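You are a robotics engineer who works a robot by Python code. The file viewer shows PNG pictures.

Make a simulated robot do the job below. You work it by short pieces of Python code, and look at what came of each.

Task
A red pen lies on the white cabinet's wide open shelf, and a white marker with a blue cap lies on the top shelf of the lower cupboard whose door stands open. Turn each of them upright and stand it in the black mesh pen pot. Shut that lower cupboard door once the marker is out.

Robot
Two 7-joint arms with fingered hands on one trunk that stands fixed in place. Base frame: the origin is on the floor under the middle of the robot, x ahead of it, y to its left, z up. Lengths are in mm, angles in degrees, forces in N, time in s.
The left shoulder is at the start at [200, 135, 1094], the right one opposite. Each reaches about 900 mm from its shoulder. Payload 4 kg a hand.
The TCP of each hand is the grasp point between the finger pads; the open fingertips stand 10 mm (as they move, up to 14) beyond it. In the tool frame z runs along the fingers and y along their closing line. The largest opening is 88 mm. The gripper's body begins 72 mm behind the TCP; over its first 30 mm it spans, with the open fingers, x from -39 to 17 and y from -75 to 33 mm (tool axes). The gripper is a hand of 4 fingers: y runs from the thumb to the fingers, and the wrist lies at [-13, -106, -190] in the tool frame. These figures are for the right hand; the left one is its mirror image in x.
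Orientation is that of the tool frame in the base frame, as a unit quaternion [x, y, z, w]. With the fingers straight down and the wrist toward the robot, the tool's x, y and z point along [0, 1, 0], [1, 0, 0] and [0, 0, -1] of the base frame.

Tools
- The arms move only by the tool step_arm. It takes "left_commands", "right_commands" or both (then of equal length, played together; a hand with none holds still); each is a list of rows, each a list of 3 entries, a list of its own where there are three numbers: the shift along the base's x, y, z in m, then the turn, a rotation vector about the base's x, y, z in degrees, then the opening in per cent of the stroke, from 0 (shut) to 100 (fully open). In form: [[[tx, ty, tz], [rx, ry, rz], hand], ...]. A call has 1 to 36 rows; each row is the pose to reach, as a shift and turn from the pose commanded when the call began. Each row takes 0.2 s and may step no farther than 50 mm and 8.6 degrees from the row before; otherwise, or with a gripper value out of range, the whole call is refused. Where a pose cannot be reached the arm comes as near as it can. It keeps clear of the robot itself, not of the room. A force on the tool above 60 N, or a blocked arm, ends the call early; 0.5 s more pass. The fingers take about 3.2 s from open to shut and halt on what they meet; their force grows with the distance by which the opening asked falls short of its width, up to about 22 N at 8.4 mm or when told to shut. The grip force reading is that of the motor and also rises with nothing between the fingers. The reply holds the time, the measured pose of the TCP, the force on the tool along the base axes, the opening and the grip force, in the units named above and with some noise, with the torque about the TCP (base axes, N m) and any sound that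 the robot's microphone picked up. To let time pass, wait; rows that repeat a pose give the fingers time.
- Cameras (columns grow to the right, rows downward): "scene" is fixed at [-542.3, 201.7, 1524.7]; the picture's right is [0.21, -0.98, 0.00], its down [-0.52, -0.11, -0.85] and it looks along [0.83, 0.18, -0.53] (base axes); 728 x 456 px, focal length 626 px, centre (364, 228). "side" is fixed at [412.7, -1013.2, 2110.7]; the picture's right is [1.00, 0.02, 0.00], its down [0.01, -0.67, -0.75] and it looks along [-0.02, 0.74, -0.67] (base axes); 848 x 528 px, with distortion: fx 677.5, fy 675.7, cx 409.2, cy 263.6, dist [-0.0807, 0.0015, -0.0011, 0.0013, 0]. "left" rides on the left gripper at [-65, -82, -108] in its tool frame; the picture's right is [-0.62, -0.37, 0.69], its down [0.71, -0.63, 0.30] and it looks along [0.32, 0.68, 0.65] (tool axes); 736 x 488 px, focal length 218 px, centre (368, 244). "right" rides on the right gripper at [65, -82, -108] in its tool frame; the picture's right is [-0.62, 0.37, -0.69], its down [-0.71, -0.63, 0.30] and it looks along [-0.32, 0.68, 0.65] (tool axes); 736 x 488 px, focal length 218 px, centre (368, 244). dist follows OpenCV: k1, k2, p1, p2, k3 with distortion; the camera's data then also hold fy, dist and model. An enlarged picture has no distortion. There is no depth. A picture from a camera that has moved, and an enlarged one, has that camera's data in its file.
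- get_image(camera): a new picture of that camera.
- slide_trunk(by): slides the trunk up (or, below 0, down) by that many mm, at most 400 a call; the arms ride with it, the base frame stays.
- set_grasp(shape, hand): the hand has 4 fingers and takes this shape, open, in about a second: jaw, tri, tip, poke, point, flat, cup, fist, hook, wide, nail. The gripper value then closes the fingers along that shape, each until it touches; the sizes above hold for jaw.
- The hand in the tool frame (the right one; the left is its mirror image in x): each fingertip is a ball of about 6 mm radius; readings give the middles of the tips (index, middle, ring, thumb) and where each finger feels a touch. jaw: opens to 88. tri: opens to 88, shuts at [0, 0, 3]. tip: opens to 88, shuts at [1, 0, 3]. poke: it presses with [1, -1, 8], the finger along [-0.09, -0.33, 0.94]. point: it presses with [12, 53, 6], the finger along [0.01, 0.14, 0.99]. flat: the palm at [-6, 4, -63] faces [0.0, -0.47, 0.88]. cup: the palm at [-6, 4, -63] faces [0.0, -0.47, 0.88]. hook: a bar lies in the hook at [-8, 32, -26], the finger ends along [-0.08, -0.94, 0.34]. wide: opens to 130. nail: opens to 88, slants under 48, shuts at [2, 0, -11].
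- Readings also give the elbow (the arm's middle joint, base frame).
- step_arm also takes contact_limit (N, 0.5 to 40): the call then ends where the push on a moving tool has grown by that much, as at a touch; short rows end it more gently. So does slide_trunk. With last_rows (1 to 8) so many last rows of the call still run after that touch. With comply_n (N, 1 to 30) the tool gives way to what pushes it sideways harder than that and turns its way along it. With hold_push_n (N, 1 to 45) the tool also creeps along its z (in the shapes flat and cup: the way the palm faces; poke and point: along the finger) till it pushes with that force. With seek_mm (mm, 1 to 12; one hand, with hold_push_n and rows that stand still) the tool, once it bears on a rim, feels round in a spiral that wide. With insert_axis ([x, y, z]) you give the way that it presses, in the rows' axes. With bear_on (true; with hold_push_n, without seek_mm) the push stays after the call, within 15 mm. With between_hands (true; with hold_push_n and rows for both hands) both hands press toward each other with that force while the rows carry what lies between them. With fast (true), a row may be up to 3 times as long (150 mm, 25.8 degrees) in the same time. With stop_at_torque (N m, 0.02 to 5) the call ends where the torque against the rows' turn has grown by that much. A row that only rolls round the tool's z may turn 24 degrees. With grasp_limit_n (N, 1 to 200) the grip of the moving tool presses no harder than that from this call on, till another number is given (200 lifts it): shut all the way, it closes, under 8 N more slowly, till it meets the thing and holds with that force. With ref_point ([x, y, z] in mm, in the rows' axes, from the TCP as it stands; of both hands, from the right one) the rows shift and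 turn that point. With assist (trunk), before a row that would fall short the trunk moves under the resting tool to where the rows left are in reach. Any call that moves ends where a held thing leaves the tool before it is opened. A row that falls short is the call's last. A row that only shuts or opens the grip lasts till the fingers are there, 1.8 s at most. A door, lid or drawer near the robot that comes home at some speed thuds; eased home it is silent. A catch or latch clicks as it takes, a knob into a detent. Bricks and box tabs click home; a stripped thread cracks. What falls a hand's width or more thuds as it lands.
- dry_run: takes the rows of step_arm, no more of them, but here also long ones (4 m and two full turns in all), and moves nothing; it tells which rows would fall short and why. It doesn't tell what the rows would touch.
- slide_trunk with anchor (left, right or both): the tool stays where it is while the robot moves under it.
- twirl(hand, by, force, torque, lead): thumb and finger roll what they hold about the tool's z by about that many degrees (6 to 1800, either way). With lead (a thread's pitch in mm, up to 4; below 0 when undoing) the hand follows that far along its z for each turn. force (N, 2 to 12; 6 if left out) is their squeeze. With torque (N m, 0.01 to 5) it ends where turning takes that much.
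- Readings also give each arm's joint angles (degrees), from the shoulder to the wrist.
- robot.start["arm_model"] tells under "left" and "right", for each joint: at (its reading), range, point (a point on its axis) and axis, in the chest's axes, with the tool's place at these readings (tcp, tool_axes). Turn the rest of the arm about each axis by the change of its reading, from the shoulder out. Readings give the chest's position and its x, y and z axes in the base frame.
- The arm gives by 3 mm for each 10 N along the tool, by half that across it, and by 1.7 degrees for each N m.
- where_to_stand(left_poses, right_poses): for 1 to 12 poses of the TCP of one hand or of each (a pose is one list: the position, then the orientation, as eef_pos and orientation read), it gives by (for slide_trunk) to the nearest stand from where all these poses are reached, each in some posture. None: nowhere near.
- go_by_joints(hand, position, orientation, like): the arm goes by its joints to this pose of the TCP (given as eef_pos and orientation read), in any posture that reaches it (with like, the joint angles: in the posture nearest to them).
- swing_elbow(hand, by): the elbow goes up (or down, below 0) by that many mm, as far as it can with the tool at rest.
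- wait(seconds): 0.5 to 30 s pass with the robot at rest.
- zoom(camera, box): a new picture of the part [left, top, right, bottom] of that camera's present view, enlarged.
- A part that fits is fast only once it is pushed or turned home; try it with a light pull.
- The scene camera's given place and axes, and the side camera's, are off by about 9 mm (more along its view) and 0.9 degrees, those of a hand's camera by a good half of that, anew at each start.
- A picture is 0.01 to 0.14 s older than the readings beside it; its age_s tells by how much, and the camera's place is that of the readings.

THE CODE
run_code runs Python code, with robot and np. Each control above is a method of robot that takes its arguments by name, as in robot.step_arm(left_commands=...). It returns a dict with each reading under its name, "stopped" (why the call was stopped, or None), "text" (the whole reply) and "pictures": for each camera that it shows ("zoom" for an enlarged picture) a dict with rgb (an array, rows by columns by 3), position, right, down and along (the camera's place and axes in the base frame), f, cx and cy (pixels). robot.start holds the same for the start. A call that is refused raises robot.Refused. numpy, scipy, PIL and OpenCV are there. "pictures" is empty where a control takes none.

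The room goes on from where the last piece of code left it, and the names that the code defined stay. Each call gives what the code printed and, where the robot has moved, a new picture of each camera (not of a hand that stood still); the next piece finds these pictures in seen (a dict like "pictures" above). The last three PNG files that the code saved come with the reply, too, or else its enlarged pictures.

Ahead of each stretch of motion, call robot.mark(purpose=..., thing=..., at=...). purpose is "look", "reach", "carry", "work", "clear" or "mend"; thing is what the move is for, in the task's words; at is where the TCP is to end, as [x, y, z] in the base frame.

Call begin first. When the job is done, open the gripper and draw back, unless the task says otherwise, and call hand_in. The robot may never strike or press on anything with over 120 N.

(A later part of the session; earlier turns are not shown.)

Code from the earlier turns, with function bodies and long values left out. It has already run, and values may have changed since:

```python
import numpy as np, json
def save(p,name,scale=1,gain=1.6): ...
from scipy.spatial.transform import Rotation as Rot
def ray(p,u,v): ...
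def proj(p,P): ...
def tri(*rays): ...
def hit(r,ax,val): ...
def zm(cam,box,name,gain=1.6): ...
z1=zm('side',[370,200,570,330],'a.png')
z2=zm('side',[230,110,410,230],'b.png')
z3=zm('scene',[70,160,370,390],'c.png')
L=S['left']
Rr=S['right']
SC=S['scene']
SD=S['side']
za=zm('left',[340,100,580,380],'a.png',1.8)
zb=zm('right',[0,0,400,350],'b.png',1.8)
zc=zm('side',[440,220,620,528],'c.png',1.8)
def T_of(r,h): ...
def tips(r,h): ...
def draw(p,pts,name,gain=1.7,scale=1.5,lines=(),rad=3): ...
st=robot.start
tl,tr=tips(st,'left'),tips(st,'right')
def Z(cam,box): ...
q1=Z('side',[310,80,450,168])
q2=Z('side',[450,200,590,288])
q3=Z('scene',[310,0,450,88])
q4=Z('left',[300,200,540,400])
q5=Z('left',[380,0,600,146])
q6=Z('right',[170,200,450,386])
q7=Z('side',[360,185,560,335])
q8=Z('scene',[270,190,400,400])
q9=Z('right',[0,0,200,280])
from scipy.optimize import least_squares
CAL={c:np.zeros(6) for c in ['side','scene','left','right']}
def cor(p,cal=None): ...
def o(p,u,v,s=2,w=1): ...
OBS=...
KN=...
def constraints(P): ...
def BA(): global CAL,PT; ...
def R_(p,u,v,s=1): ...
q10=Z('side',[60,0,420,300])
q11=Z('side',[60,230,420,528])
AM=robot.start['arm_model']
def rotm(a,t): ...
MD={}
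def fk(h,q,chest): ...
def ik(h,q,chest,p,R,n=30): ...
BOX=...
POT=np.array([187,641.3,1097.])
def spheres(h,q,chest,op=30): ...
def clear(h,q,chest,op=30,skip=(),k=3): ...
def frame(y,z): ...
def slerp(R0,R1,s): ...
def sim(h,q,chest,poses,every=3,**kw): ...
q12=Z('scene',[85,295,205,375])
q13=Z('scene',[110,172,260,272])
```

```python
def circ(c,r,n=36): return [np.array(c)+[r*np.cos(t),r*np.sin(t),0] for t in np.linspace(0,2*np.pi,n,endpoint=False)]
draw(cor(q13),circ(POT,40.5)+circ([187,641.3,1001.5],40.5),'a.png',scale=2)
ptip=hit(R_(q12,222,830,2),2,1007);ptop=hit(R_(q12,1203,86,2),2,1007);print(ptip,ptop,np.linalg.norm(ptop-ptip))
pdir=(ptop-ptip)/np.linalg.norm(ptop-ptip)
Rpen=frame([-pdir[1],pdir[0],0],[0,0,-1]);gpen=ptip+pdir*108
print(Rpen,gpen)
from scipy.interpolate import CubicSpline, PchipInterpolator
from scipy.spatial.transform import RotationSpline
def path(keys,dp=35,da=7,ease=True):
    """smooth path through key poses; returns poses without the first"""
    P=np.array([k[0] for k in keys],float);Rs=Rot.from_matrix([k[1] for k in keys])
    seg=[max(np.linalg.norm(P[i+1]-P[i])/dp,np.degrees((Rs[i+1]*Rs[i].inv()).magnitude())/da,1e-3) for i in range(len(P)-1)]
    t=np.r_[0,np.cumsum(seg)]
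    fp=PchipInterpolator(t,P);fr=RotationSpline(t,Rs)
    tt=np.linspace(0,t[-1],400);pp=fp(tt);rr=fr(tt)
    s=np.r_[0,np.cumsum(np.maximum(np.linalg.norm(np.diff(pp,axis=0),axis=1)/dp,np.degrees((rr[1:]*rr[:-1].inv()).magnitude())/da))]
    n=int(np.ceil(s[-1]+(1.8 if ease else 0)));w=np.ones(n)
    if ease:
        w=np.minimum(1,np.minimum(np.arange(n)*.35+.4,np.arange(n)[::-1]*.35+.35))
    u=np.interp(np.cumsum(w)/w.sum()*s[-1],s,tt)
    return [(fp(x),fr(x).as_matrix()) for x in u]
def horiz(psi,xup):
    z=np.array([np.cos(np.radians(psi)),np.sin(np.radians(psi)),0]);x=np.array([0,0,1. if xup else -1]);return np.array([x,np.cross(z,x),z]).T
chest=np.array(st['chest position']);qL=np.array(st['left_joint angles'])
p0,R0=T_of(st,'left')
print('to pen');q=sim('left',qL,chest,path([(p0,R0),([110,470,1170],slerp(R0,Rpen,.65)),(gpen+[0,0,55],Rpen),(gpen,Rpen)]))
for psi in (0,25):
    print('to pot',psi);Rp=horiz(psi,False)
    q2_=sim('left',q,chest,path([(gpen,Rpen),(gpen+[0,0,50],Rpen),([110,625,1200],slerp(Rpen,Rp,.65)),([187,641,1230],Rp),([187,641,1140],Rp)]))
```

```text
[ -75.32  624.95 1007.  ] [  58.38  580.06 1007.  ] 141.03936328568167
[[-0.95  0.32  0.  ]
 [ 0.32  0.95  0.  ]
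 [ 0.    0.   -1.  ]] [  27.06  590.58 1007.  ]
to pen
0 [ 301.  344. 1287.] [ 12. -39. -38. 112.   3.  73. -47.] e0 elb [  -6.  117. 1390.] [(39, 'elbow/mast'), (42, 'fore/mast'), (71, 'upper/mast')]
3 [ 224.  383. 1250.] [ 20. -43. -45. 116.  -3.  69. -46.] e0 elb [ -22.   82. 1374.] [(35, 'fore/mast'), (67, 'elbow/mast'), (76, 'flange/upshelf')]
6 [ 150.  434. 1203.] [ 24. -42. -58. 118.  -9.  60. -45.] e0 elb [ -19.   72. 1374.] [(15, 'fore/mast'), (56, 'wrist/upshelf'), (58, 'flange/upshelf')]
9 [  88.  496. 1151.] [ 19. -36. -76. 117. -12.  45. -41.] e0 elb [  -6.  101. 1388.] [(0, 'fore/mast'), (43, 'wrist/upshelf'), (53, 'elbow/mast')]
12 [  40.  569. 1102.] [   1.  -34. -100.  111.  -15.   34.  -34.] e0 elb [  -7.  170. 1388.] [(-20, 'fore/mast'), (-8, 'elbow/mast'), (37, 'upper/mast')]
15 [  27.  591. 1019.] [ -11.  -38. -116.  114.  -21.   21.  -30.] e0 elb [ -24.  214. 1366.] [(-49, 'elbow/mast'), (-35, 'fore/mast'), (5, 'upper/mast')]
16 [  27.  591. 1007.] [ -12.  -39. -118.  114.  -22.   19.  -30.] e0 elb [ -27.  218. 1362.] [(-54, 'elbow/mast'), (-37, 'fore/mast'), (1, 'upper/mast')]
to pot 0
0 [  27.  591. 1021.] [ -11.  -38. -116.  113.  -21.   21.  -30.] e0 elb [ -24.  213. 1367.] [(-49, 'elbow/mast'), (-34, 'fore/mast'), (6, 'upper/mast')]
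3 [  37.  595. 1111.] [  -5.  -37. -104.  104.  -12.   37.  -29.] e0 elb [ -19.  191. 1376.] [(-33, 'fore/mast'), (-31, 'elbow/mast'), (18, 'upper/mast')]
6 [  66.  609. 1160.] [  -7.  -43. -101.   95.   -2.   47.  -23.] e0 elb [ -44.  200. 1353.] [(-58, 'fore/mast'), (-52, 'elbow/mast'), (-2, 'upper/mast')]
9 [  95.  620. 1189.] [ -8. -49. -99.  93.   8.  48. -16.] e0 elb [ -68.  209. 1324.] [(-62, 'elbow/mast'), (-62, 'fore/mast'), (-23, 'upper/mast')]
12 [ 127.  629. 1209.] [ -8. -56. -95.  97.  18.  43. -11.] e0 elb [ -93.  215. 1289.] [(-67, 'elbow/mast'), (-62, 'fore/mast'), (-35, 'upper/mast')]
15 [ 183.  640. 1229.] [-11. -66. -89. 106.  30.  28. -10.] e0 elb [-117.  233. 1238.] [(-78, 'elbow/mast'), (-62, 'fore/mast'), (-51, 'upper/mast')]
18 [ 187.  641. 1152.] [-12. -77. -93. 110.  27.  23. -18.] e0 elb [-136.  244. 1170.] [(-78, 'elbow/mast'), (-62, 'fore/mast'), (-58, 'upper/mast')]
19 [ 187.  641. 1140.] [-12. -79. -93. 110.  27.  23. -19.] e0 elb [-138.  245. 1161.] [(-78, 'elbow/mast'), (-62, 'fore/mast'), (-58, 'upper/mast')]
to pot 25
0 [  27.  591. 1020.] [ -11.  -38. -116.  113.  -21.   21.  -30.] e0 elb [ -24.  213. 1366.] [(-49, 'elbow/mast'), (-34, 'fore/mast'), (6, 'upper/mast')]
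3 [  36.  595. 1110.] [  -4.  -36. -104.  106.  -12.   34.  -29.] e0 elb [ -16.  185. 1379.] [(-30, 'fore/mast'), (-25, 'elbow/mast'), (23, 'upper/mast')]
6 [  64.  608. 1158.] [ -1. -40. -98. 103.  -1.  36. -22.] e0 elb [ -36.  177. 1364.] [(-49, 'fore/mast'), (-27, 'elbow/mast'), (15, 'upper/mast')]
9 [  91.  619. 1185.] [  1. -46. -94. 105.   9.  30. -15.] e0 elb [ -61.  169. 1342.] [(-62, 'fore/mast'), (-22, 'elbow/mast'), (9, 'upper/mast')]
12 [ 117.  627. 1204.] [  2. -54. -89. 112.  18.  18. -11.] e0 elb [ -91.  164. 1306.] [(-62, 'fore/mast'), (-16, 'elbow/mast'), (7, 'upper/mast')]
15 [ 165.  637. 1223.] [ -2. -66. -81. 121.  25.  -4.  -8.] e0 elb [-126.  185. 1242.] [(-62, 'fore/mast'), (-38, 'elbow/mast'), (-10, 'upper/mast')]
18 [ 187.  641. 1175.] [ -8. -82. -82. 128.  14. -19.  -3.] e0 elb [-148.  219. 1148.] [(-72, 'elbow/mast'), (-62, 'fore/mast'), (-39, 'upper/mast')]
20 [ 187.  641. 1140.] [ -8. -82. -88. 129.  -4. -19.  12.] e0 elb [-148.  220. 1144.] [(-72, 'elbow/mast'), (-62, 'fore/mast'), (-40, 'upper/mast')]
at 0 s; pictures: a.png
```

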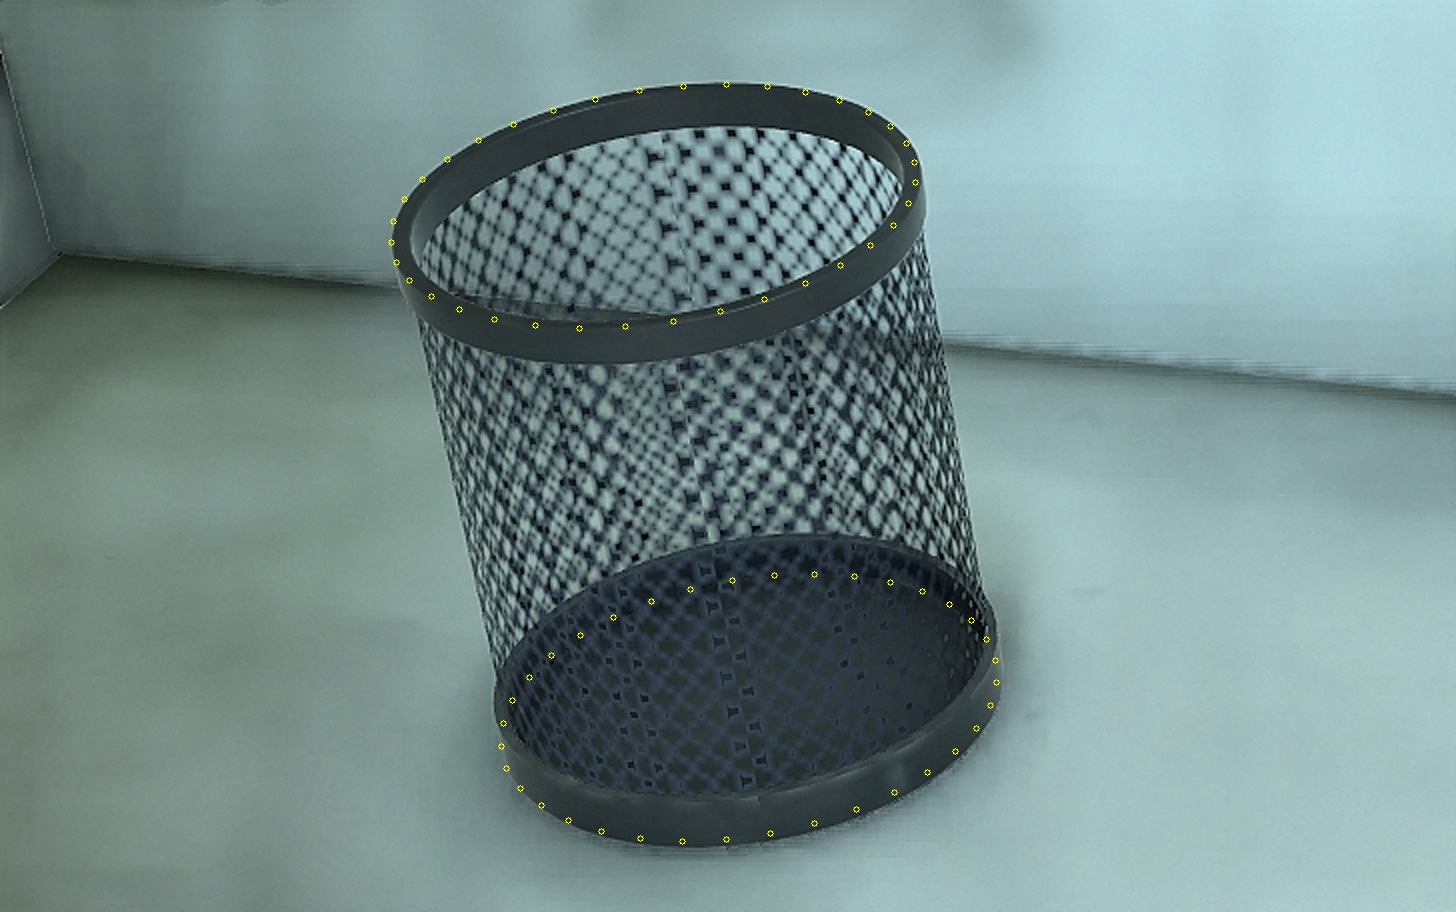

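```python
# mast chords: vertical lines seen from scene and side
def vline(r1,r2):
    (o1,d1),(o2,d2)=r1,r2
    t=np.linalg.solve(np.array([d1[:2],-d2[:2]]).T,(o2-o1)[:2]);return (o1+d1*t[0])[:2]
for nm,a in [('outer-near',R_(q8,848,456,2)),('inner-near',R_(q8,1152,456,2)),('outer-far',R_(q8,962,456,2))]:
    print(nm,vline(a,R_(q10,612,650,2)),vline(a,R_(q10,712,280,2)))
def postures(h,chest,p,R,seeds=60,**kw):
    rng=np.random.default_rng(0);rg=MD[h]['rg'];out=[]
    for i in range(seeds):
        q,e=ik(h,rng.uniform(rg[:,0]*.7,rg[:,1]*.8),chest,np.array(p,float),R,n=70)
        if e<1:
            c=clear(h,q,chest,**kw);mg=np.minimum(q-rg[:,0],rg[:,1]-q).min()
            out.append((min(c[0][0],60)+min(mg,20)+.1*c[1][0],q,c,mg))
    out.sort(key=lambda x:-x[0]);return out
def show(h,ch,ps,n=3):
    for s,q,c,mg in ps[:n]: print('  ',q.round(),'mg%d'%mg,'elb',fk(h,q,ch)[2][3].round(),c)
mend=np.array([547.6,480.6,675.6]);mcap=np.array([642.3,579.1,675.6]);mdir=(mcap-mend)/np.linalg.norm(mcap-mend)
Rmk=frame([mdir[1],-mdir[0],0],[0,0,-1])
for dz in (0,-150):
    ch=chest+[0,0,dz];print('dz',dz,'pen');show('left',ch,postures('left',ch,gpen,Rpen,30))
    for psi in (-20,0,25):
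        print(' pot',psi);show('left',ch,postures('left',ch,[187,641,1140],horiz(psi,False),30,skip=('pot',)),2)
for dz in (-200,-300,-400,-500):
  for s in (35,70,100):
    ch=chest+[0,0,dz];print('dz',dz,'marker',s);show('left',ch,postures('left',ch,mend+mdir*s,Rmk,30,skip=('shelf',)),2)
```

```text
outer-near [-190.1  283.1] [-71.53 309.7 ]
inner-near [-167.86  235.11] [-47.85 244.85]
outer-far [-181.93  265.47] [-62.76 285.68]
dz 0 pen
   [-100.  -34.  126.  114.   83.   55. -112.] mg20 elb [ 208.  357. 1379.] [(16, 'fing/counter'), (43, 'thumb/counter'), (46, 'palm/counter')]
   [ 103.   25.  -22.  114. -109.  -39.   73.] mg20 elb [ 144.  311. 1405.] [(16, 'fing/counter'), (43, 'thumb/counter'), (46, 'palm/counter')]
   [ 101.   25.  -25.  114.   72.   40. -107.] mg23 elb [ 150.  314. 1404.] [(16, 'fing/counter'), (43, 'thumb/counter'), (46, 'palm/counter')]
 pot -20
   [114.  43.  -3.  93.  85.  98. -46.] mg10 elb [  88.  385. 1330.] [(48, 'elbow/upshelf'), (64, 'fore/upshelf'), (72, 'elbow/mast')]
   [ 121.   43.    8.   93. -100.  -92.  135.] mg2 elb [  62.  372. 1329.] [(43, 'elbow/mast'), (59, 'elbow/upshelf'), (70, 'fore/upshelf')]
 pot 0
   [115.  35.  -2. 111.  99.  85. -55.] mg8 elb [  98.  347. 1368.] [(68, 'elbow/upshelf'), (70, 'fore/upshelf'), (71, 'elbow/mast')]
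   [ 99.  37. -23. 110. -75. -96. 127.] mg19 elb [ 147.  373. 1361.] [(45, 'elbow/upshelf'), (59, 'fore/upshelf'), (76, 'wrist/counter')]
 pot 25
   [ 91.  28. -26. 129. -51. -83. 117.] mg17 elb [ 180.  334. 1396.] [(76, 'wrist/counter'), (78, 'elbow/upshelf'), (80, 'fore/upshelf')]
   [115.  26.   2. 129. 126.  74. -71.] mg9 elb [ 122.  308. 1402.] [(76, 'wrist/counter'), (83, 'flange/counter'), (93, 'elbow/mast')]
dz -150 pen
   [ 68.  25. -70. 101.  64.  65. -88.] mg46 elb [ 227.  298. 1265.] [(16, 'fing/counter'), (43, 'thumb/counter'), (46, 'palm/counter')]
   [  63.   40.  -89.  101. -102.  -82.   86.] mg33 elb [ 273.  360. 1218.] [(16, 'fing/counter'), (43, 'thumb/counter'), (46, 'palm/counter')]
   [  87.   15.  -42.  101. -129.  -55.  100.] mg34 elb [ 182.  258. 1283.] [(16, 'fing/counter'), (43, 'thumb/counter'), (46, 'palm/counter')]
 pot -20
   [ 112.   31.   -6.   84.  -91. -100.  154.] mg12 elb [ 116.  338. 1231.] [(76, 'wrist/counter'), (83, 'flange/counter'), (88, 'elbow/mast')]
   [114.  31.  -3.  84.  87.  99. -26.] mg9 elb [ 110.  335. 1232.] [(76, 'wrist/counter'), (81, 'elbow/mast'), (83, 'flange/counter')]
 pot 0
   [ 97.  22. -25. 102. -79. -89. 148.] mg23 elb [ 163.  297. 1265.] [(76, 'wrist/counter'), (84, 'flange/counter'), (95, 'fore/counter')]
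   [ 92.  23. -32. 102. -77. -92. 149.] mg23 elb [ 174.  303. 1263.] [(76, 'wrist/counter'), (83, 'flange/counter'), (94, 'fore/counter')]
 pot 25
   [ 88.   8. -27. 121. -63. -64. 137.] mg26 elb [ 186.  221. 1295.] [(76, 'wrist/counter'), (84, 'flange/counter'), (98, 'fore/counter')]
   [ 66.  11. -52. 121. -61. -69. 139.] mg26 elb [ 211.  233. 1292.] [(76, 'wrist/counter'), (83, 'flange/counter'), (97, 'fore/counter')]
dz -200 marker 35
code9:27: RuntimeWarning: divide by zero encountered in scalar divide
  dq*=min(1,10/np.abs(dq).max())
   [  27.   64.  -49.   87. -100.  -85.   35.] mg30 elb [ 487.  311. 1028.] [(-31, 'fore/counter'), (21, 'fore/clearbox'), (53, 'wrist/counter')]
   [  36.   57.  -32.   87. -112.  -73.   38.] mg41 elb [ 448.  340. 1062.] [(-50, 'fore/counter'), (2, 'fore/clearbox'), (44, 'elbow/counter')]
dz -200 marker 70
   [  30.   67.  -48.   76. -100.  -86.   41.] mg28 elb [ 484.  329. 1008.] [(-27, 'fore/counter'), (19, 'fore/clearbox'), (39, 'elbow/counter')]
   [  37.   62.  -32.   76. -112.  -77.   43.] mg38 elb [ 453.  352. 1037.] [(-43, 'fore/counter'), (-1, 'fore/clearbox'), (22, 'elbow/counter')]
dz -200 marker 100
   [ 33.  71. -48.  66. -99. -87.  46.] mg27 elb [479. 346. 989.] [(-33, 'fore/counter'), (19, 'fore/clearbox'), (21, 'elbow/counter')]
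   [  39.   66.  -33.   66. -112.  -79.   49.] mg35 elb [ 454.  365. 1012.] [(-51, 'fore/counter'), (1, 'fore/clearbox'), (3, 'elbow/counter')]
dz -300 marker 35
   [  23.   57.  -58.   86. -103.  -94.   41.] mg21 elb [477. 286. 972.] [(2, 'fore/counter'), (49, 'fore/clearbox'), (53, 'wrist/counter')]
   [  29.   51.  -45.   86.   68.   85. -136.] mg29 elb [448. 301. 999.] [(-15, 'fore/counter'), (35, 'fore/clearbox'), (53, 'wrist/counter')]
dz -300 marker 70
   [  27.   61.  -56.   75. -102.  -95.   47.] mg20 elb [476. 308. 952.] [(4, 'fore/counter'), (49, 'palm/hinge'), (50, 'fore/clearbox')]
   [  34.   54.  -40.   75.   66.   85. -130.] mg29 elb [443. 326. 983.] [(-17, 'fore/counter'), (32, 'fore/clearbox'), (41, 'elbow/counter')]
dz -300 marker 100
   [  31.   64.  -54.   65. -101.  -96.   52.] mg19 elb [472. 330. 933.] [(5, 'fore/counter'), (31, 'fing/sidewall'), (36, 'palm/sidewall')]
   [  38.   57.  -35.   65.   64.   86. -124.] mg29 elb [438. 349. 963.] [(-17, 'fore/counter'), (18, 'elbow/counter'), (31, 'fing/sidewall')]
dz -400 marker 35
   [  21.   52.  -67.   79. -105. -104.   49.] mg11 elb [463. 271. 902.] [(39, 'fore/counter'), (53, 'wrist/counter'), (61, 'fing/door')]
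   [  40.   38.  -27.   79.   51.   84. -121.] mg30 elb [380. 306. 957.] [(4, 'fore/counter'), (52, 'fore/clearbox'), (53, 'wrist/counter')]
dz -400 marker 70
   [  26.   55.  -63.   68. -102. -104.   55.] mg10 elb [461. 299. 884.] [(43, 'fore/counter'), (49, 'palm/hinge'), (52, 'fing/sidewall')]
   [  42.   44.  -25.   68.   52.   87. -117.] mg27 elb [393. 329. 931.] [(9, 'fore/counter'), (44, 'elbow/counter'), (49, 'palm/hinge')]
dz -400 marker 100
   [  31.   59.  -60.   57. -100. -105.   61.] mg10 elb [456. 327. 864.] [(31, 'fing/sidewall'), (36, 'palm/sidewall'), (40, 'palm/hinge')]
   [  44.   49.  -24.   57.   53.   90. -113.] mg24 elb [402. 351. 903.] [(21, 'fore/counter'), (31, 'fing/sidewall'), (36, 'palm/sidewall')]
dz -500 marker 35
   [  40.   35.  -28.   67.   50.   96. -111.] mg19 elb [365. 298. 872.] [(52, 'fore/counter'), (53, 'wrist/counter'), (57, 'fore/doors')]
   [  44.   34.  -21.   67.   47.   94. -109.] mg21 elb [354. 304. 874.] [(49, 'fore/doors'), (50, 'fore/counter'), (53, 'wrist/counter')]
dz -500 marker 70
   [  43.   42.  -27.   54.   53.   99. -106.] mg15 elb [381. 329. 841.] [(49, 'palm/hinge'), (52, 'fing/sidewall'), (53, 'wrist/counter')]
   [  46.   41.  -21.   54. -131.  -98.   75.] mg17 elb [373. 333. 843.] [(46, 'fore/doors'), (49, 'palm/hinge'), (52, 'fing/sidewall')]
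dz -500 marker 100
   [  47.   50.  -25.   38.   55.  104. -100.] mg11 elb [391. 362. 802.] [(28, 'elbow/handle'), (31, 'fing/sidewall'), (36, 'palm/sidewall')]
   [  48.   49.  -21.   38. -127. -103.   81.] mg12 elb [388. 364. 802.] [(24, 'elbow/handle'), (31, 'fing/sidewall'), (35, 'elbow/doors')]
at 0 s; pictures: none, as the robot has not moved
```

```python
import warnings;warnings.filterwarnings('ignore')
BOX['mast']=([-195,228,0],[-48,297,2300])
def simj(h,q0,q1,ch,n=12,**kw):
    for s in np.linspace(0,1,n):
        q=q0+(q1-q0)*s;p,R,P,A=fk(h,q,ch)
        print('%.2f'%s,p.round(),'wr',P[5].round(),'elb',P[3].round(),clear(h,q,ch,op=88,**kw))
hov=gpen+[0,-15,75]
qh,e=ik('left',[98,24,-28,110,70,50,-105],chest,hov,Rpen);print(qh,e)
simj('left',qL,qh,chest)
q=sim('left',qh,chest,path([(hov,Rpen),(gpen,Rpen)]))
for psi in (10,25):
    print('to pot',psi);Rp=horiz(psi,False)
    q2_=sim('left',q,chest,path([(gpen,Rpen),(gpen+[0,0,50],Rpen),([110,625,1190],slerp(Rpen,Rp,.7)),([187,641,1230],Rp),([187,641,1140],Rp)]))
```

```text
[ 94.31  17.3  -33.59 111.51  59.15  46.07 -93.56] 0.13716226049772862
0.00 [ 312.  339. 1292.] wr [ 205.  352. 1481.] elb [  -2.  122. 1393.] [(37, 'elbow/mast'), (44, 'fore/mast'), (70, 'upper/mast')]
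0.09 [ 318.  355. 1288.] wr [ 211.  360. 1477.] elb [  28.  104. 1410.] [(67, 'elbow/mast'), (72, 'fore/mast'), (88, 'flange/upshelf')]
0.18 [ 322.  376. 1281.] wr [ 213.  372. 1469.] elb [  60.   93. 1424.] [(70, 'fing/rshelf'), (71, 'fing/divider'), (71, 'palm/divider')]
0.27 [ 320.  403. 1271.] wr [ 211.  389. 1458.] elb [  92.   91. 1436.] [(41, 'fing/rshelf'), (42, 'fing/divider'), (44, 'palm/divider')]
0.36 [ 312.  433. 1257.] wr [ 203.  408. 1444.] elb [ 122.   97. 1445.] [(8, 'fing/divider'), (8, 'fing/rshelf'), (14, 'palm/divider')]
0.45 [ 296.  464. 1241.] wr [ 189.  429. 1427.] elb [ 149.  110. 1451.] [(-26, 'fing/divider'), (-13, 'palm/divider'), (-5, 'fing/rshelf')]
0.55 [ 271.  497. 1222.] wr [ 168.  448. 1407.] elb [ 171.  130. 1454.] [(-12, 'fing/divider'), (-8, 'wrist/upshelf'), (-5, 'flange/upshelf')]
0.64 [ 238.  526. 1200.] wr [ 141.  466. 1385.] elb [ 186.  155. 1454.] [(-20, 'wrist/upshelf'), (2, 'flange/upshelf'), (11, 'fore/upshelf')]
0.73 [ 195.  551. 1174.] wr [ 107.  479. 1360.] elb [ 194.  183. 1452.] [(-7, 'wrist/upshelf'), (6, 'fore/upshelf'), (26, 'flange/upshelf')]
0.82 [ 145.  569. 1146.] wr [  69.  487. 1333.] elb [ 194.  213. 1447.] [(18, 'wrist/upshelf'), (19, 'fore/upshelf'), (53, 'flange/upshelf')]
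0.91 [  88.  578. 1115.] wr [  26.  487. 1303.] elb [ 186.  243. 1439.] [(43, 'fore/upshelf'), (47, 'wrist/upshelf'), (53, 'fing/pot')]
1.00 [  27.  576. 1082.] wr [ -19.  479. 1272.] elb [ 170.  270. 1428.] [(65, 'fore/upshelf'), (79, 'wrist/upshelf'), (90, 'fing/counter')]
0 [  27.  578. 1068.] [ 95.  19. -33. 112.  62.  45. -96.] e0 elb [ 168.  279. 1424.] [(69, 'fore/upshelf'), (77, 'fing/counter'), (93, 'wrist/upshelf')]
3 [  27.  591. 1007.] [  98.   26.  -29.  114.   73.   42. -108.] e0 elb [ 155.  318. 1402.] [(16, 'fing/counter'), (43, 'thumb/counter'), (46, 'palm/counter')]
to pot 10
0 [  27.  591. 1021.] [  98.   25.  -29.  113.   70.   42. -105.] e0 elb [ 159.  311. 1407.] [(29, 'fing/counter'), (56, 'thumb/counter'), (59, 'palm/counter')]
3 [  36.  595. 1108.] [ 96.  20. -33. 105.  60.  55. -85.] e0 elb [ 165.  282. 1422.] [(45, 'fore/upshelf'), (60, 'wrist/upshelf'), (95, 'flange/upshelf')]
6 [  62.  607. 1147.] [100.  22. -32. 100.  67.  69. -72.] e0 elb [ 153.  293. 1416.] [(37, 'fore/upshelf'), (52, 'wrist/upshelf'), (83, 'flange/upshelf')]
9 [  89.  618. 1172.] [103.  24. -29. 100.  78.  78. -62.] e0 elb [ 142.  302. 1409.] [(47, 'fore/upshelf'), (72, 'wrist/upshelf'), (87, 'fore/mast')]
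12 [ 118.  627. 1196.] [105.  24. -25. 104.  90.  83. -53.] e0 elb [ 139.  305. 1407.] [(62, 'fore/upshelf'), (81, 'cam/upshelf'), (89, 'fore/mast')]
15 [ 181.  640. 1228.] [101.  21. -20. 114. 106.  81. -46.] e0 elb [ 157.  293. 1416.] [(73, 'fore/upshelf'), (77, 'cam/upshelf'), (94, 'fing/pot')]
18 [ 187.  641. 1152.] [102.  30. -18. 118. 111.  87. -57.] e0 elb [ 145.  341. 1386.] [(16, 'fing/pot'), (23, 'palm/pot'), (45, 'thumb/pot')]
19 [ 187.  641. 1140.] [102.  32. -17. 119. 112.  87. -58.] e0 elb [ 143.  348. 1380.] [(5, 'fing/pot'), (14, 'palm/pot'), (34, 'thumb/pot')]
to pot 25
0 [  27.  591. 1020.] [  98.   25.  -29.  113.   70.   42. -105.] e0 elb [ 158.  311. 1407.] [(29, 'fing/counter'), (56, 'thumb/counter'), (59, 'palm/counter')]
3 [  36.  595. 1106.] [ 96.  19. -33. 106.  61.  53. -86.] e0 elb [ 166.  279. 1424.] [(48, 'fore/upshelf'), (63, 'wrist/upshelf'), (97, 'fore/mast')]
6 [  60.  606. 1144.] [ 99.  19. -32. 104.  69.  64. -74.] e0 elb [ 157.  279. 1423.] [(45, 'fore/upshelf'), (56, 'wrist/upshelf'), (86, 'flange/upshelf')]
9 [  85.  616. 1168.] [102.  20. -30. 107.  81.  70. -66.] e0 elb [ 152.  281. 1421.] [(60, 'fore/upshelf'), (75, 'wrist/upshelf'), (82, 'fore/mast')]
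12 [ 110.  625. 1190.] [103.  19. -27. 112.  95.  73. -59.] e0 elb [ 151.  278. 1422.] [(78, 'fore/upshelf'), (83, 'fore/mast'), (87, 'cam/upshelf')]
15 [ 161.  636. 1218.] [ 99.  16. -22. 121. 112.  71. -54.] e0 elb [ 166.  263. 1430.] [(80, 'cam/upshelf'), (93, 'fing/pot'), (93, 'fore/upshelf')]
18 [ 187.  641. 1175.] [ 97.  22. -19. 128. 126.  77. -61.] e0 elb [ 168.  298. 1415.] [(40, 'fing/pot'), (44, 'palm/pot'), (67, 'thumb/pot')]
20 [ 187.  641. 1140.] [ 98.  27. -18. 129. 128.  81. -65.] e0 elb [ 163.  326. 1399.] [(5, 'fing/pot'), (14, 'palm/pot'), (34, 'thumb/pot')]
at 0 s; pictures: none, as the robot has not moved
```

```python
def minj(h,q0,q1,ch,n=14,**kw):
    return min(clear(h,q0+(q1-q0)*s,ch,op=88,**kw)[0] for s in np.linspace(.1,1,n))
for dz in (0,-150):
  ch=chest+[0,0,dz]
  for tgt in ([27,540,1100],[40,500,1110],[50,470,1120],[70,440,1130],[100,420,1130]):
    for seed in ([100,0,-20,120,60,50,-80],[80,0,-45,120,50,50,-70],[70,10,-70,120,60,60,-70]):
        q,e=ik('left',seed,ch,np.array(tgt,float),Rpen,60)
        print(dz,tgt,q.round(),round(e),fk('left',q,ch)[2][3].round(),minj('left',qL,q,ch))
```

```text
0 [27, 540, 1100] [104.  10. -24. 116.  52.  45. -90.] 0 [ 162.  225. 1442.] (-10, 'fing/divider')
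0 [27, 540, 1100] [ 85.  13. -46. 116.  57.  49. -94.] 0 [ 183.  242. 1439.] (-13, 'fing/divider')
0 [27, 540, 1100] [ 72.  17. -63. 116.  63.  54. -98.] 0 [ 207.  264. 1432.] (-16, 'fing/divider')
0 [40, 500, 1110] [104.   3. -24. 122.  48.  44. -89.] 0 [ 173.  183. 1451.] (2, 'fing/divider')
0 [40, 500, 1110] [ 83.   4. -47. 122.  50.  45. -91.] 0 [ 180.  188. 1451.] (2, 'fing/divider')
0 [40, 500, 1110] [ 64.   6. -67. 122.  54.  48. -94.] 0 [ 193.  200. 1449.] (-2, 'fing/divider')
0 [50, 470, 1120] [104.  -3. -24. 126.  45.  44. -87.] 0 [ 181.  147. 1455.] (17, 'fing/divider')
0 [50, 470, 1120] [ 81.  -4. -46. 126.  43.  43. -85.] 0 [ 174.  142. 1454.] (15, 'fing/divider')
0 [50, 470, 1120] [ 59.  -7. -66. 126.  37.  40. -80.] 0 [ 157.  129. 1453.] (12, 'fing/divider')
0 [70, 440, 1130] [104. -10. -23. 130.  40.  44. -82.] 0 [ 193.  105. 1454.] (33, 'fing/divider')
0 [70, 440, 1130] [ 81. -13. -43. 130.  32.  40. -75.] 0 [ 167.   87. 1450.] (30, 'fing/divider')
0 [70, 440, 1130] [ 66. -17. -53. 130.  23.  37. -66.] 0 [ 139.   70. 1444.] (29, 'fing/divider')
0 [100, 420, 1130] [104. -16. -20. 135.  37.  42. -76.] 0 [ 204.   70. 1449.] (43, 'fing/divider')
0 [100, 420, 1130] [ 82. -19. -36. 135.  26.  37. -66.] 0 [ 167.   48. 1443.] (41, 'fing/divider')
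0 [100, 420, 1130] [ 72. -22. -43. 135.  18.  35. -57.] 0 [ 142.   37. 1437.] (40, 'fing/divider')
-150 [27, 540, 1100] [103.   3. -23.  95.  35.  63. -66.] 0 [ 173.  186. 1301.] (8, 'fing/divider')
-150 [27, 540, 1100] [ 82.   4. -46.  95.  38.  64. -68.] 0 [ 181.  192. 1300.] (9, 'fing/divider')
-150 [27, 540, 1100] [ 63.   8. -70.  95.  42.  67. -72.] 0 [ 198.  206. 1298.] (4, 'fing/divider')
-150 [40, 500, 1110] [104.  -4. -23. 101.  32.  63. -65.] 0 [ 184.  143. 1305.] (25, 'fing/divider')
-150 [40, 500, 1110] [ 80.  -5. -44. 101.  29.  62. -62.] 0 [ 174.  137. 1304.] (24, 'fing/divider')
-150 [40, 500, 1110] [ 57.  -8. -63. 101.  23.  60. -57.] 0 [ 153.  123. 1302.] (19, 'fing/divider')
-150 [50, 470, 1120] [104.  -9. -22. 104.  29.  64. -63.] 0 [ 192.  112. 1304.] (39, 'fing/divider')
-150 [50, 470, 1120] [ 80. -11. -41. 104.  23.  62. -58.] 0 [ 169.   97. 1302.] (36, 'fing/divider')
-150 [50, 470, 1120] [ 63. -16. -53. 104.  15.  60. -51.] 0 [ 140.   82. 1296.] (33, 'fing/divider')
-150 [70, 440, 1130] [104. -15. -20. 107.  26.  65. -59.] 0 [ 202.   76. 1300.] (36, 'wrist/mast')
-150 [70, 440, 1130] [ 81. -18. -35. 107.  18.  62. -51.] 0 [ 167.   56. 1295.] (36, 'wrist/mast')
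-150 [70, 440, 1130] [ 69. -22. -43. 107.  10.  61. -44.] 0 [ 138.   44. 1288.] (36, 'wrist/mast')
-150 [100, 420, 1130] [104. -20. -16. 111.  24.  64. -55.] 0 [ 213.   45. 1294.] (55, 'wrist/mast')
-150 [100, 420, 1130] [ 83. -23. -29. 111.  14.  61. -45.] 0 [ 169.   25. 1286.] (55, 'wrist/mast')
-150 [100, 420, 1130] [ 73. -26. -34. 111.   8.  60. -39.] 0 [ 142.   17. 1280.] (55, 'wrist/mast')
at 0 s; pictures: none, as the robot has not moved
```

```python
KEYS=['eef_pos','orientation','contact_force','gripper_width','grip_force','fingertips','joint angles','elbow']
def rep(r,hs=('left',)):
    global last
    last=r
    print('stopped',r['stopped'],'t',r.get('clock'),'chest',r.get('chest position'))
    for h in hs: print(' ',h,{k:r.get(h+'_'+k) for k in KEYS})
    ex={k:v for k,v in r.items() if k not in st and k!='pictures'}
    if ex: print('  extra',ex)
ch=chest+[0,0,-150];via=np.array([65,455,1120.])
qv,e=ik('left',[100,-12,-22,106,27,64,-60],ch,via,Rpen,60);print(qv,minj('left',qL,qv,ch))
robot.mark(purpose='reach',thing='red pen',at=gpen.tolist())
rep(robot.slide_trunk(by=-150),('left','right'))
rep(robot.set_grasp(shape='tri',hand='left'))
try:
    rep(robot.go_by_joints(hand='left',position=via.tolist(),orientation=Rot.from_matrix(Rpen).as_quat().tolist(),like=qv.tolist()))
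except robot.Refused as ex: print('refused',ex)
```

```text
[100.7  -12.51 -22.66 106.8   26.73  63.26 -60.06] (41, 'wrist/mast')
stopped None t 2.4 chest [200.6, 0.6, 944.1]
  left {'eef_pos': [311.4, 340.0, 1141.2], 'orientation': [0.707, 0.707, 0.0, -0.001], 'contact_force': [0.1, -0.5, 0.5], 'gripper_width': 87.5, 'grip_force': 0.1, 'fingertips': [[-4.9, 49.2, 2.4], [8.6, 49.7, 3.2], [23.0, 49.3, -0.1], [-0.2, -50.9, 0.8]], 'joint angles': [10.0, -38.4, -37.7, 111.6, 3.7, 73.6, -46.8], 'elbow': [-0.7, 121.7, 1243.9]}
  right {'eef_pos': [606.0, 75.3, 1050.6], 'orientation': [0.707, 0.707, -0.001, 0.001], 'contact_force': [-0.2, -0.6, 0.1], 'gripper_width': 87.6, 'grip_force': 0.1, 'fingertips': [[4.8, 49.6, 1.9], [-9.1, 50.2, 3.1], [-23.2, 50.3, 0.7], [0.3, -49.4, 1.0]], 'joint angles': [3.8, 1.3, 37.9, 106.9, -30.0, 44.1, 50.6], 'elbow': [239.8, -116.7, 1305.1]}
stopped None t 3.3 chest [200.6, 0.6, 944.1]
  left {'eef_pos': [311.2, 340.0, 1140.9], 'orientation': [0.707, 0.707, 0.0, -0.001], 'contact_force': [0.6, -0.7, 0.2], 'gripper_width': 86.4, 'grip_force': 0.1, 'fingertips': [[-7.1, 48.4, 2.3], [7.2, 49.9, 3.0], [20.6, -5.5, -42.8], [-0.2, -50.9, 0.8]], 'joint angles': [10.0, -38.5, -37.7, 111.6, 3.7, 73.6, -46.8], 'elbow': [-0.7, 121.7, 1243.9]}
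stopped None t 7.5 chest [200.6, 0.6, 944.1]
  left {'eef_pos': [65.6, 455.4, 1121.2], 'orientation': [0.163, 0.987, 0.001, -0.001], 'contact_force': [-0.5, 0.0, -0.9], 'gripper_width': 86.4, 'grip_force': 0.1, 'fingertips': [[-7.1, 48.4, 2.3], [7.2, 49.9, 3.0], [20.8, -5.6, -46.0], [-0.2, -50.9, 0.8]], 'joint angles': [96.9, -12.8, -25.7, 107.0, 25.9, 62.6, -59.5], 'elbow': [190.9, 85.9, 1302.3]}
at 7 s; pictures: scene, right, left, side
```

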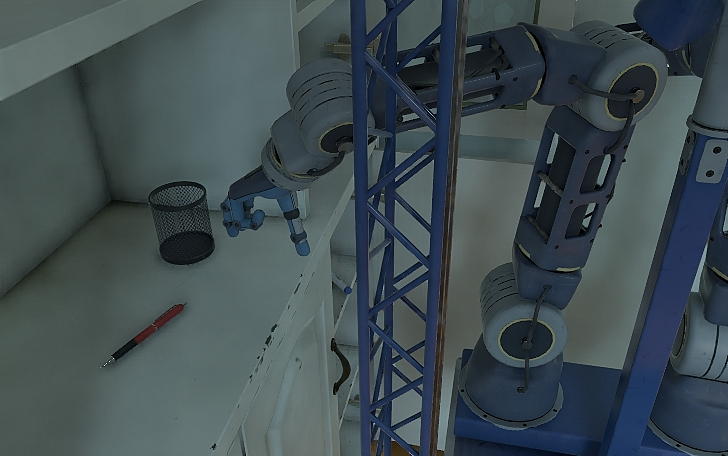

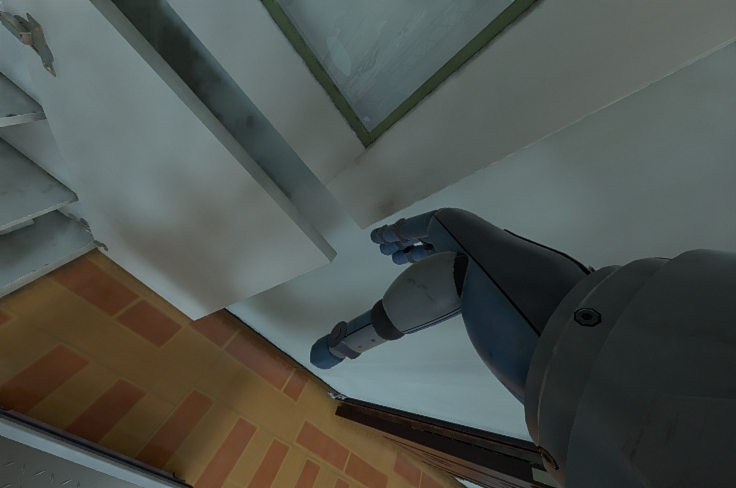

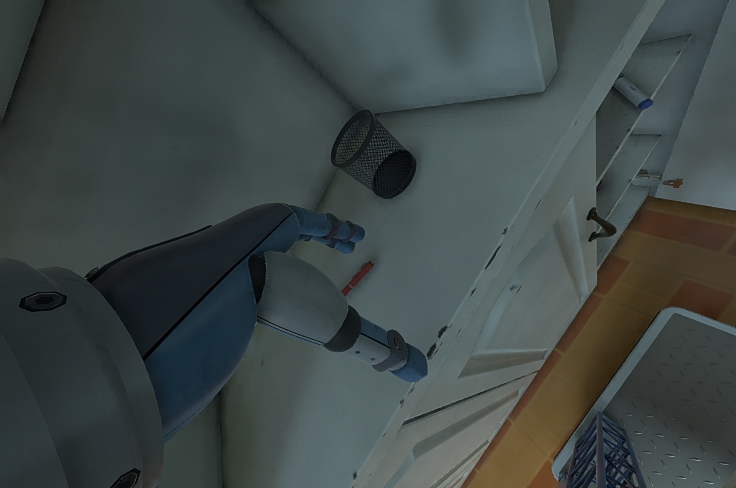

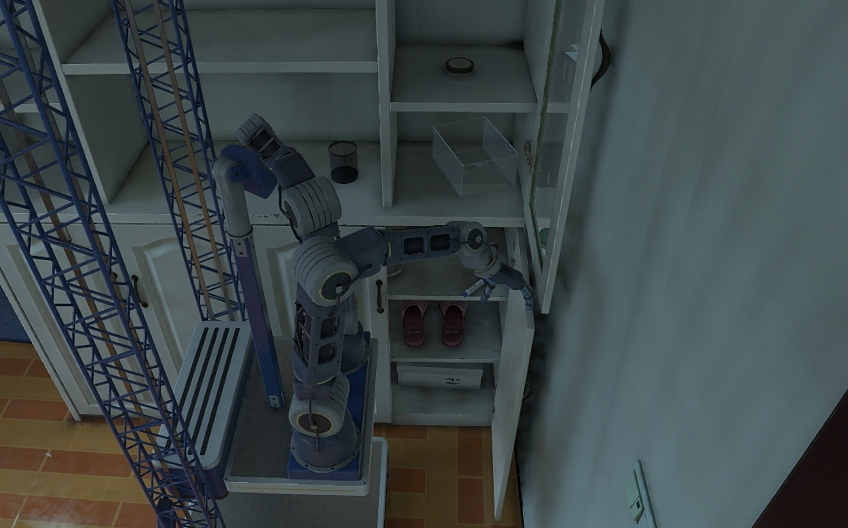

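```python
def Z(cam,box):
    p=robot.zoom(camera=cam,box=box)['pictures']['zoom'];p['cam']=cam;return p
w1=Z('left',[280,90,560,310]);w2=Z('scene',[200,180,330,262]);tl2=tips(last,'left')
draw(cor(w1),[ptop,gpen,PT['pring'],PT['div']]+circ(POT,40.5,18)+list(tl2),'a.png',scale=2,gain=2)
draw(cor(w2),tl2,'b.png',scale=2)
print(fk('left',last['left_joint angles'],last['chest position'])[0])
```

```text
[  63.94  455.45 1120.3 ]
at 7 s; pictures: a.png, b.png
```

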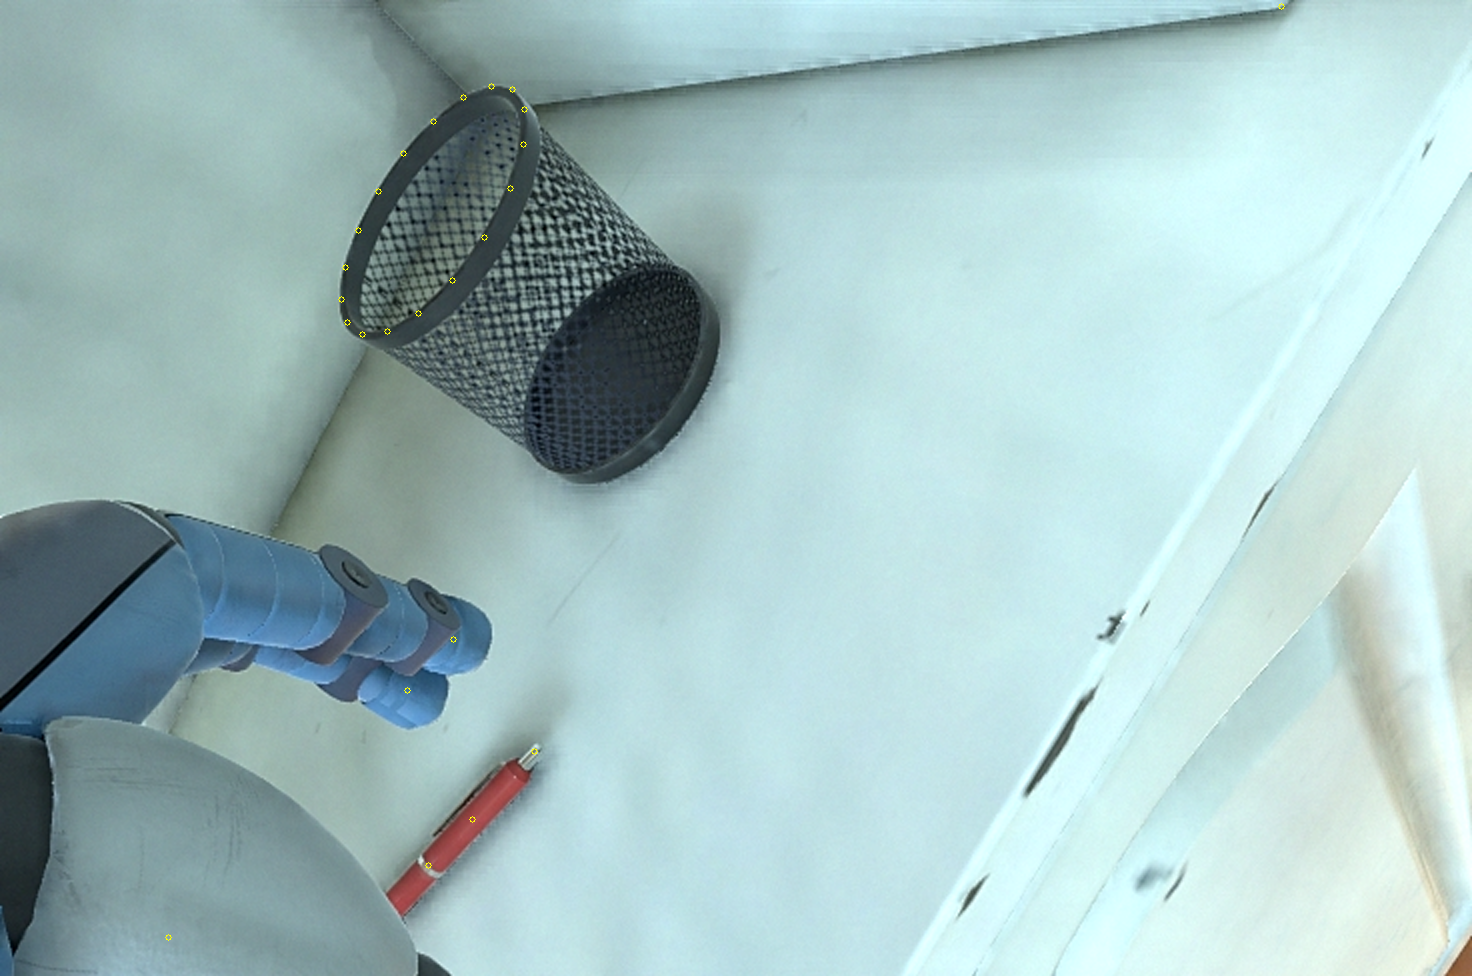

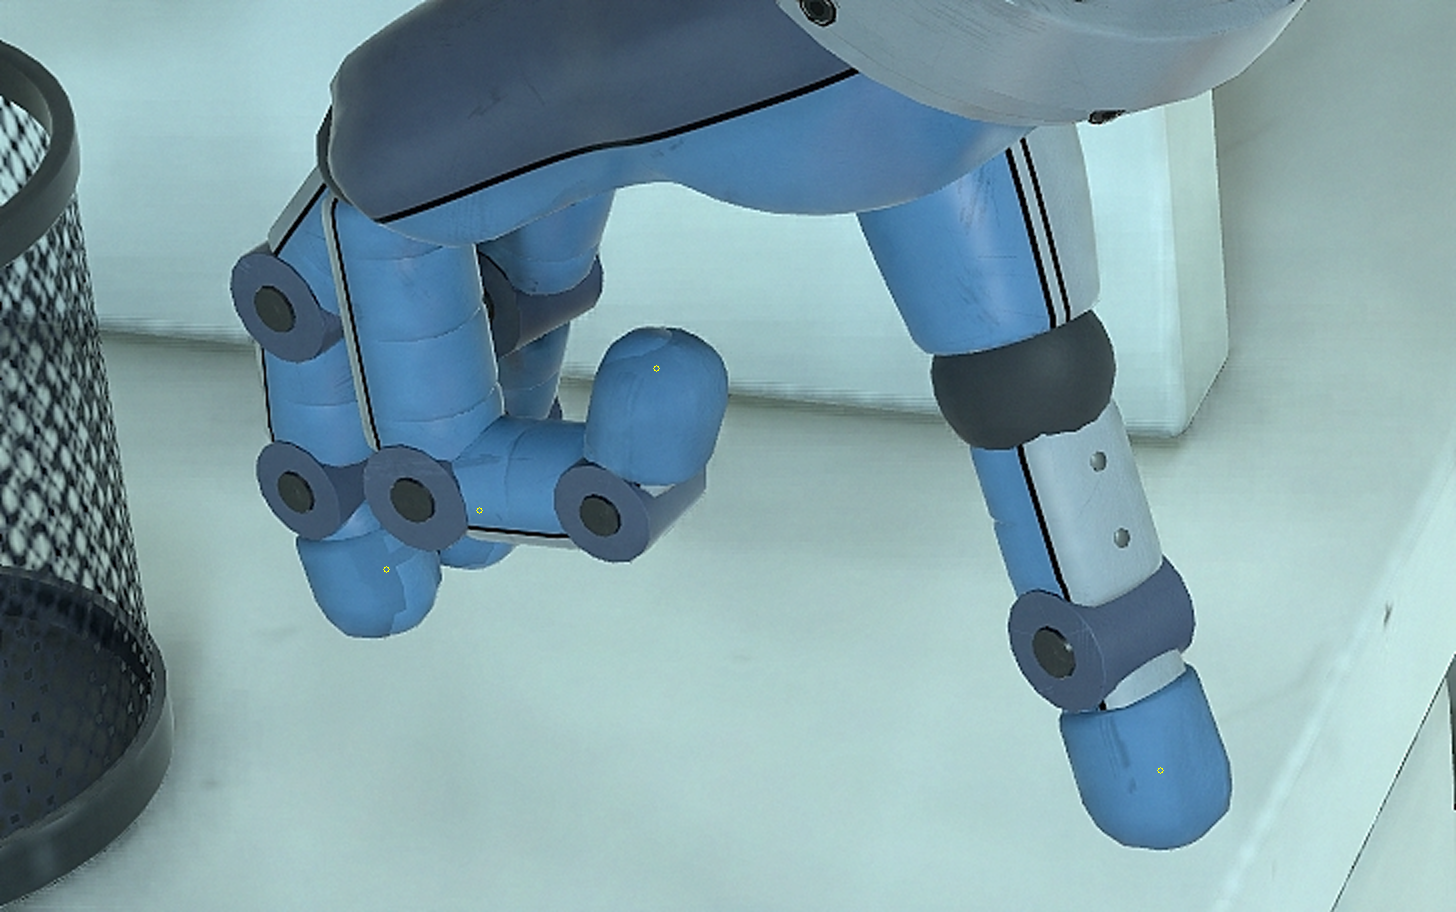

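```python
CMD={'left':(via.copy(),Rpen.copy()),'right':T_of(last,'right')}
def rows(h,poses,g):
    p0,R0=CMD[h];g=np.broadcast_to(g,len(poses))
    return [[((np.array(p)-p0)/1000).tolist(),np.degrees(Rot.from_matrix(R@R0.T).as_rotvec()).tolist(),float(gi)] for (p,R),gi in zip(poses,g)]
def move(h,poses,g,**kw):
    r=robot.step_arm(**{h+'_commands':rows(h,poses,g)},**kw)
    if r['stopped'] or 'hold_push_n' in kw or 'comply_n' in kw: CMD[h]=T_of(r,h)
    else: CMD[h]=(np.array(poses[-1][0],float),poses[-1][1])
    rep(r,(h,));return r
def dry(h,poses,g=50): print(robot.dry_run(**{h+'_commands':rows(h,poses,g)})['text'])
def simnow(h,poses,**kw): return sim(h,np.array(last[h+'_joint angles']),np.array(last['chest position']),poses,**kw)
gpen=ptip+pdir*107
ps=path([CMD['left'],([33,572,1068],Rpen),([gpen[0],gpen[1],1028],Rpen)],dp=20)
simnow('left',ps);dry('left',ps)
r=move('left',ps,34)
```

```text
0 [  63.  463. 1120.] [ 97. -12. -26. 106.  26.  62. -59.] e0 elb [ 188.   94. 1304.] [(45, 'wrist/mast'), (47, 'fore/mast'), (72, 'flange/mast')]
3 [  50.  514. 1108.] [ 96.  -3. -27. 101.  31.  61. -62.] e0 elb [ 181.  148. 1306.] [(64, 'fore/mast'), (76, 'wrist/upshelf'), (80, 'wrist/mast')]
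6 [  36.  562. 1078.] [ 97.   6. -28.  97.  37.  59. -67.] e0 elb [ 174.  203. 1300.] [(82, 'fore/mast'), (85, 'wrist/upshelf'), (87, 'fing/counter')]
9 [  27.  589. 1035.] [ 98.  12. -27.  98.  43.  55. -73.] e0 elb [ 167.  238. 1290.] [(43, 'fing/counter'), (70, 'thumb/counter'), (73, 'palm/counter')]
10 [  26.  591. 1028.] [ 98.  13. -27.  98.  44.  54. -74.] e0 elb [ 167.  242. 1289.] [(36, 'fing/counter'), (63, 'thumb/counter'), (66, 'palm/counter')]
every row is in reach
left fingertips at the last pose, as now bent (base frame): [[48.0, 635.0, 1026.0], [35.0, 641.0, 1025.0], [4.0, 592.0, 1074.0], [10.0, 543.0, 1027.0]]
stopped None t 10.1 chest [200.6, 0.8, 944.1]
  left {'eef_pos': [26.8, 591.4, 1026.3], 'orientation': [0.161, 0.987, 0.001, 0.0], 'contact_force': [0.8, 0.0, -0.1], 'gripper_width': 30.4, 'grip_force': 0.0, 'fingertips': [[-6.7, 21.2, 3.0], [6.9, 21.3, 3.4], [20.8, -5.6, -46.0], [0.5, -20.8, 2.4]], 'joint angles': [97.3, 12.7, -28.8, 98.4, 44.5, 54.3, -74.6], 'elbow': [168.5, 243.0, 1290.3]}
  extra {"left joints allow a turn about the tool's z of": [90.0, -180.0]}
at 10 s; pictures: scene, left, side
```

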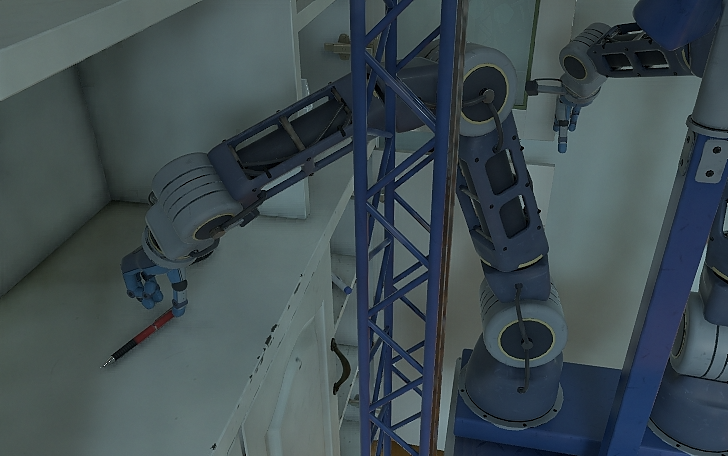

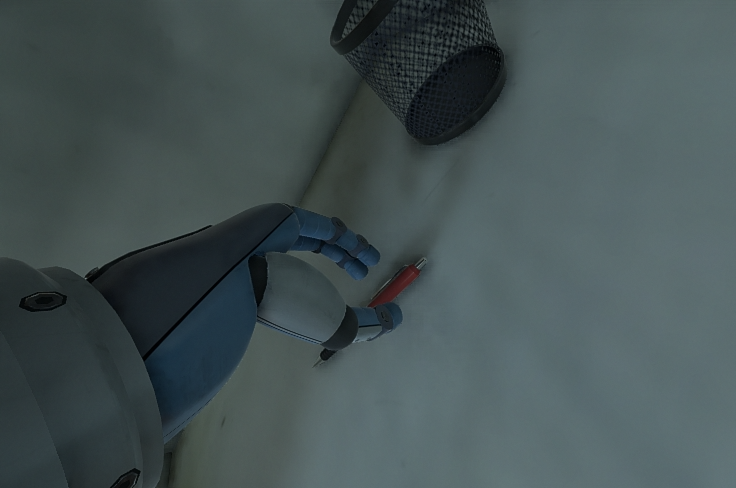

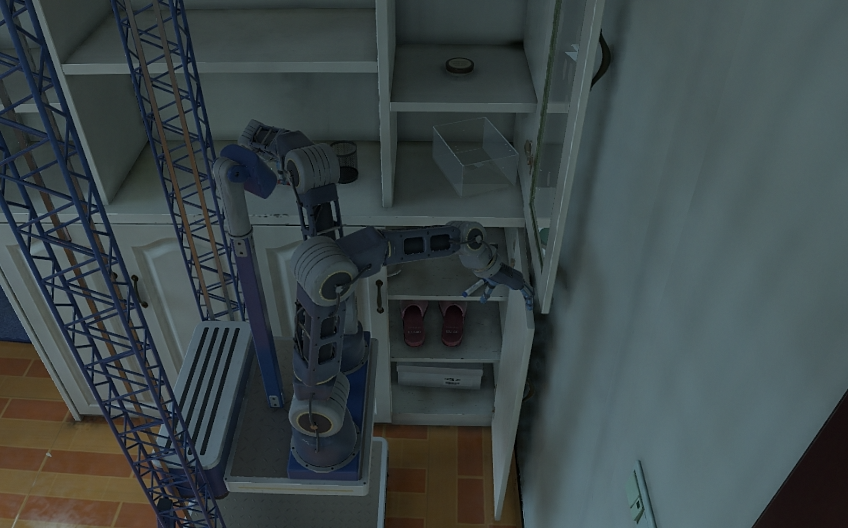

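```python
w3=Z('left',[290,230,470,380]);w4=Z('scene',[85,265,235,375]);tl2=tips(last,'left')
draw(cor(w3),[ptop,gpen,ptip]+list(tl2),'a.png',scale=2,gain=2)
draw(cor(w4),[ptop,gpen,ptip]+list(tl2),'b.png',scale=2)
```

```text
at 10 s; pictures: a.png, b.png
```

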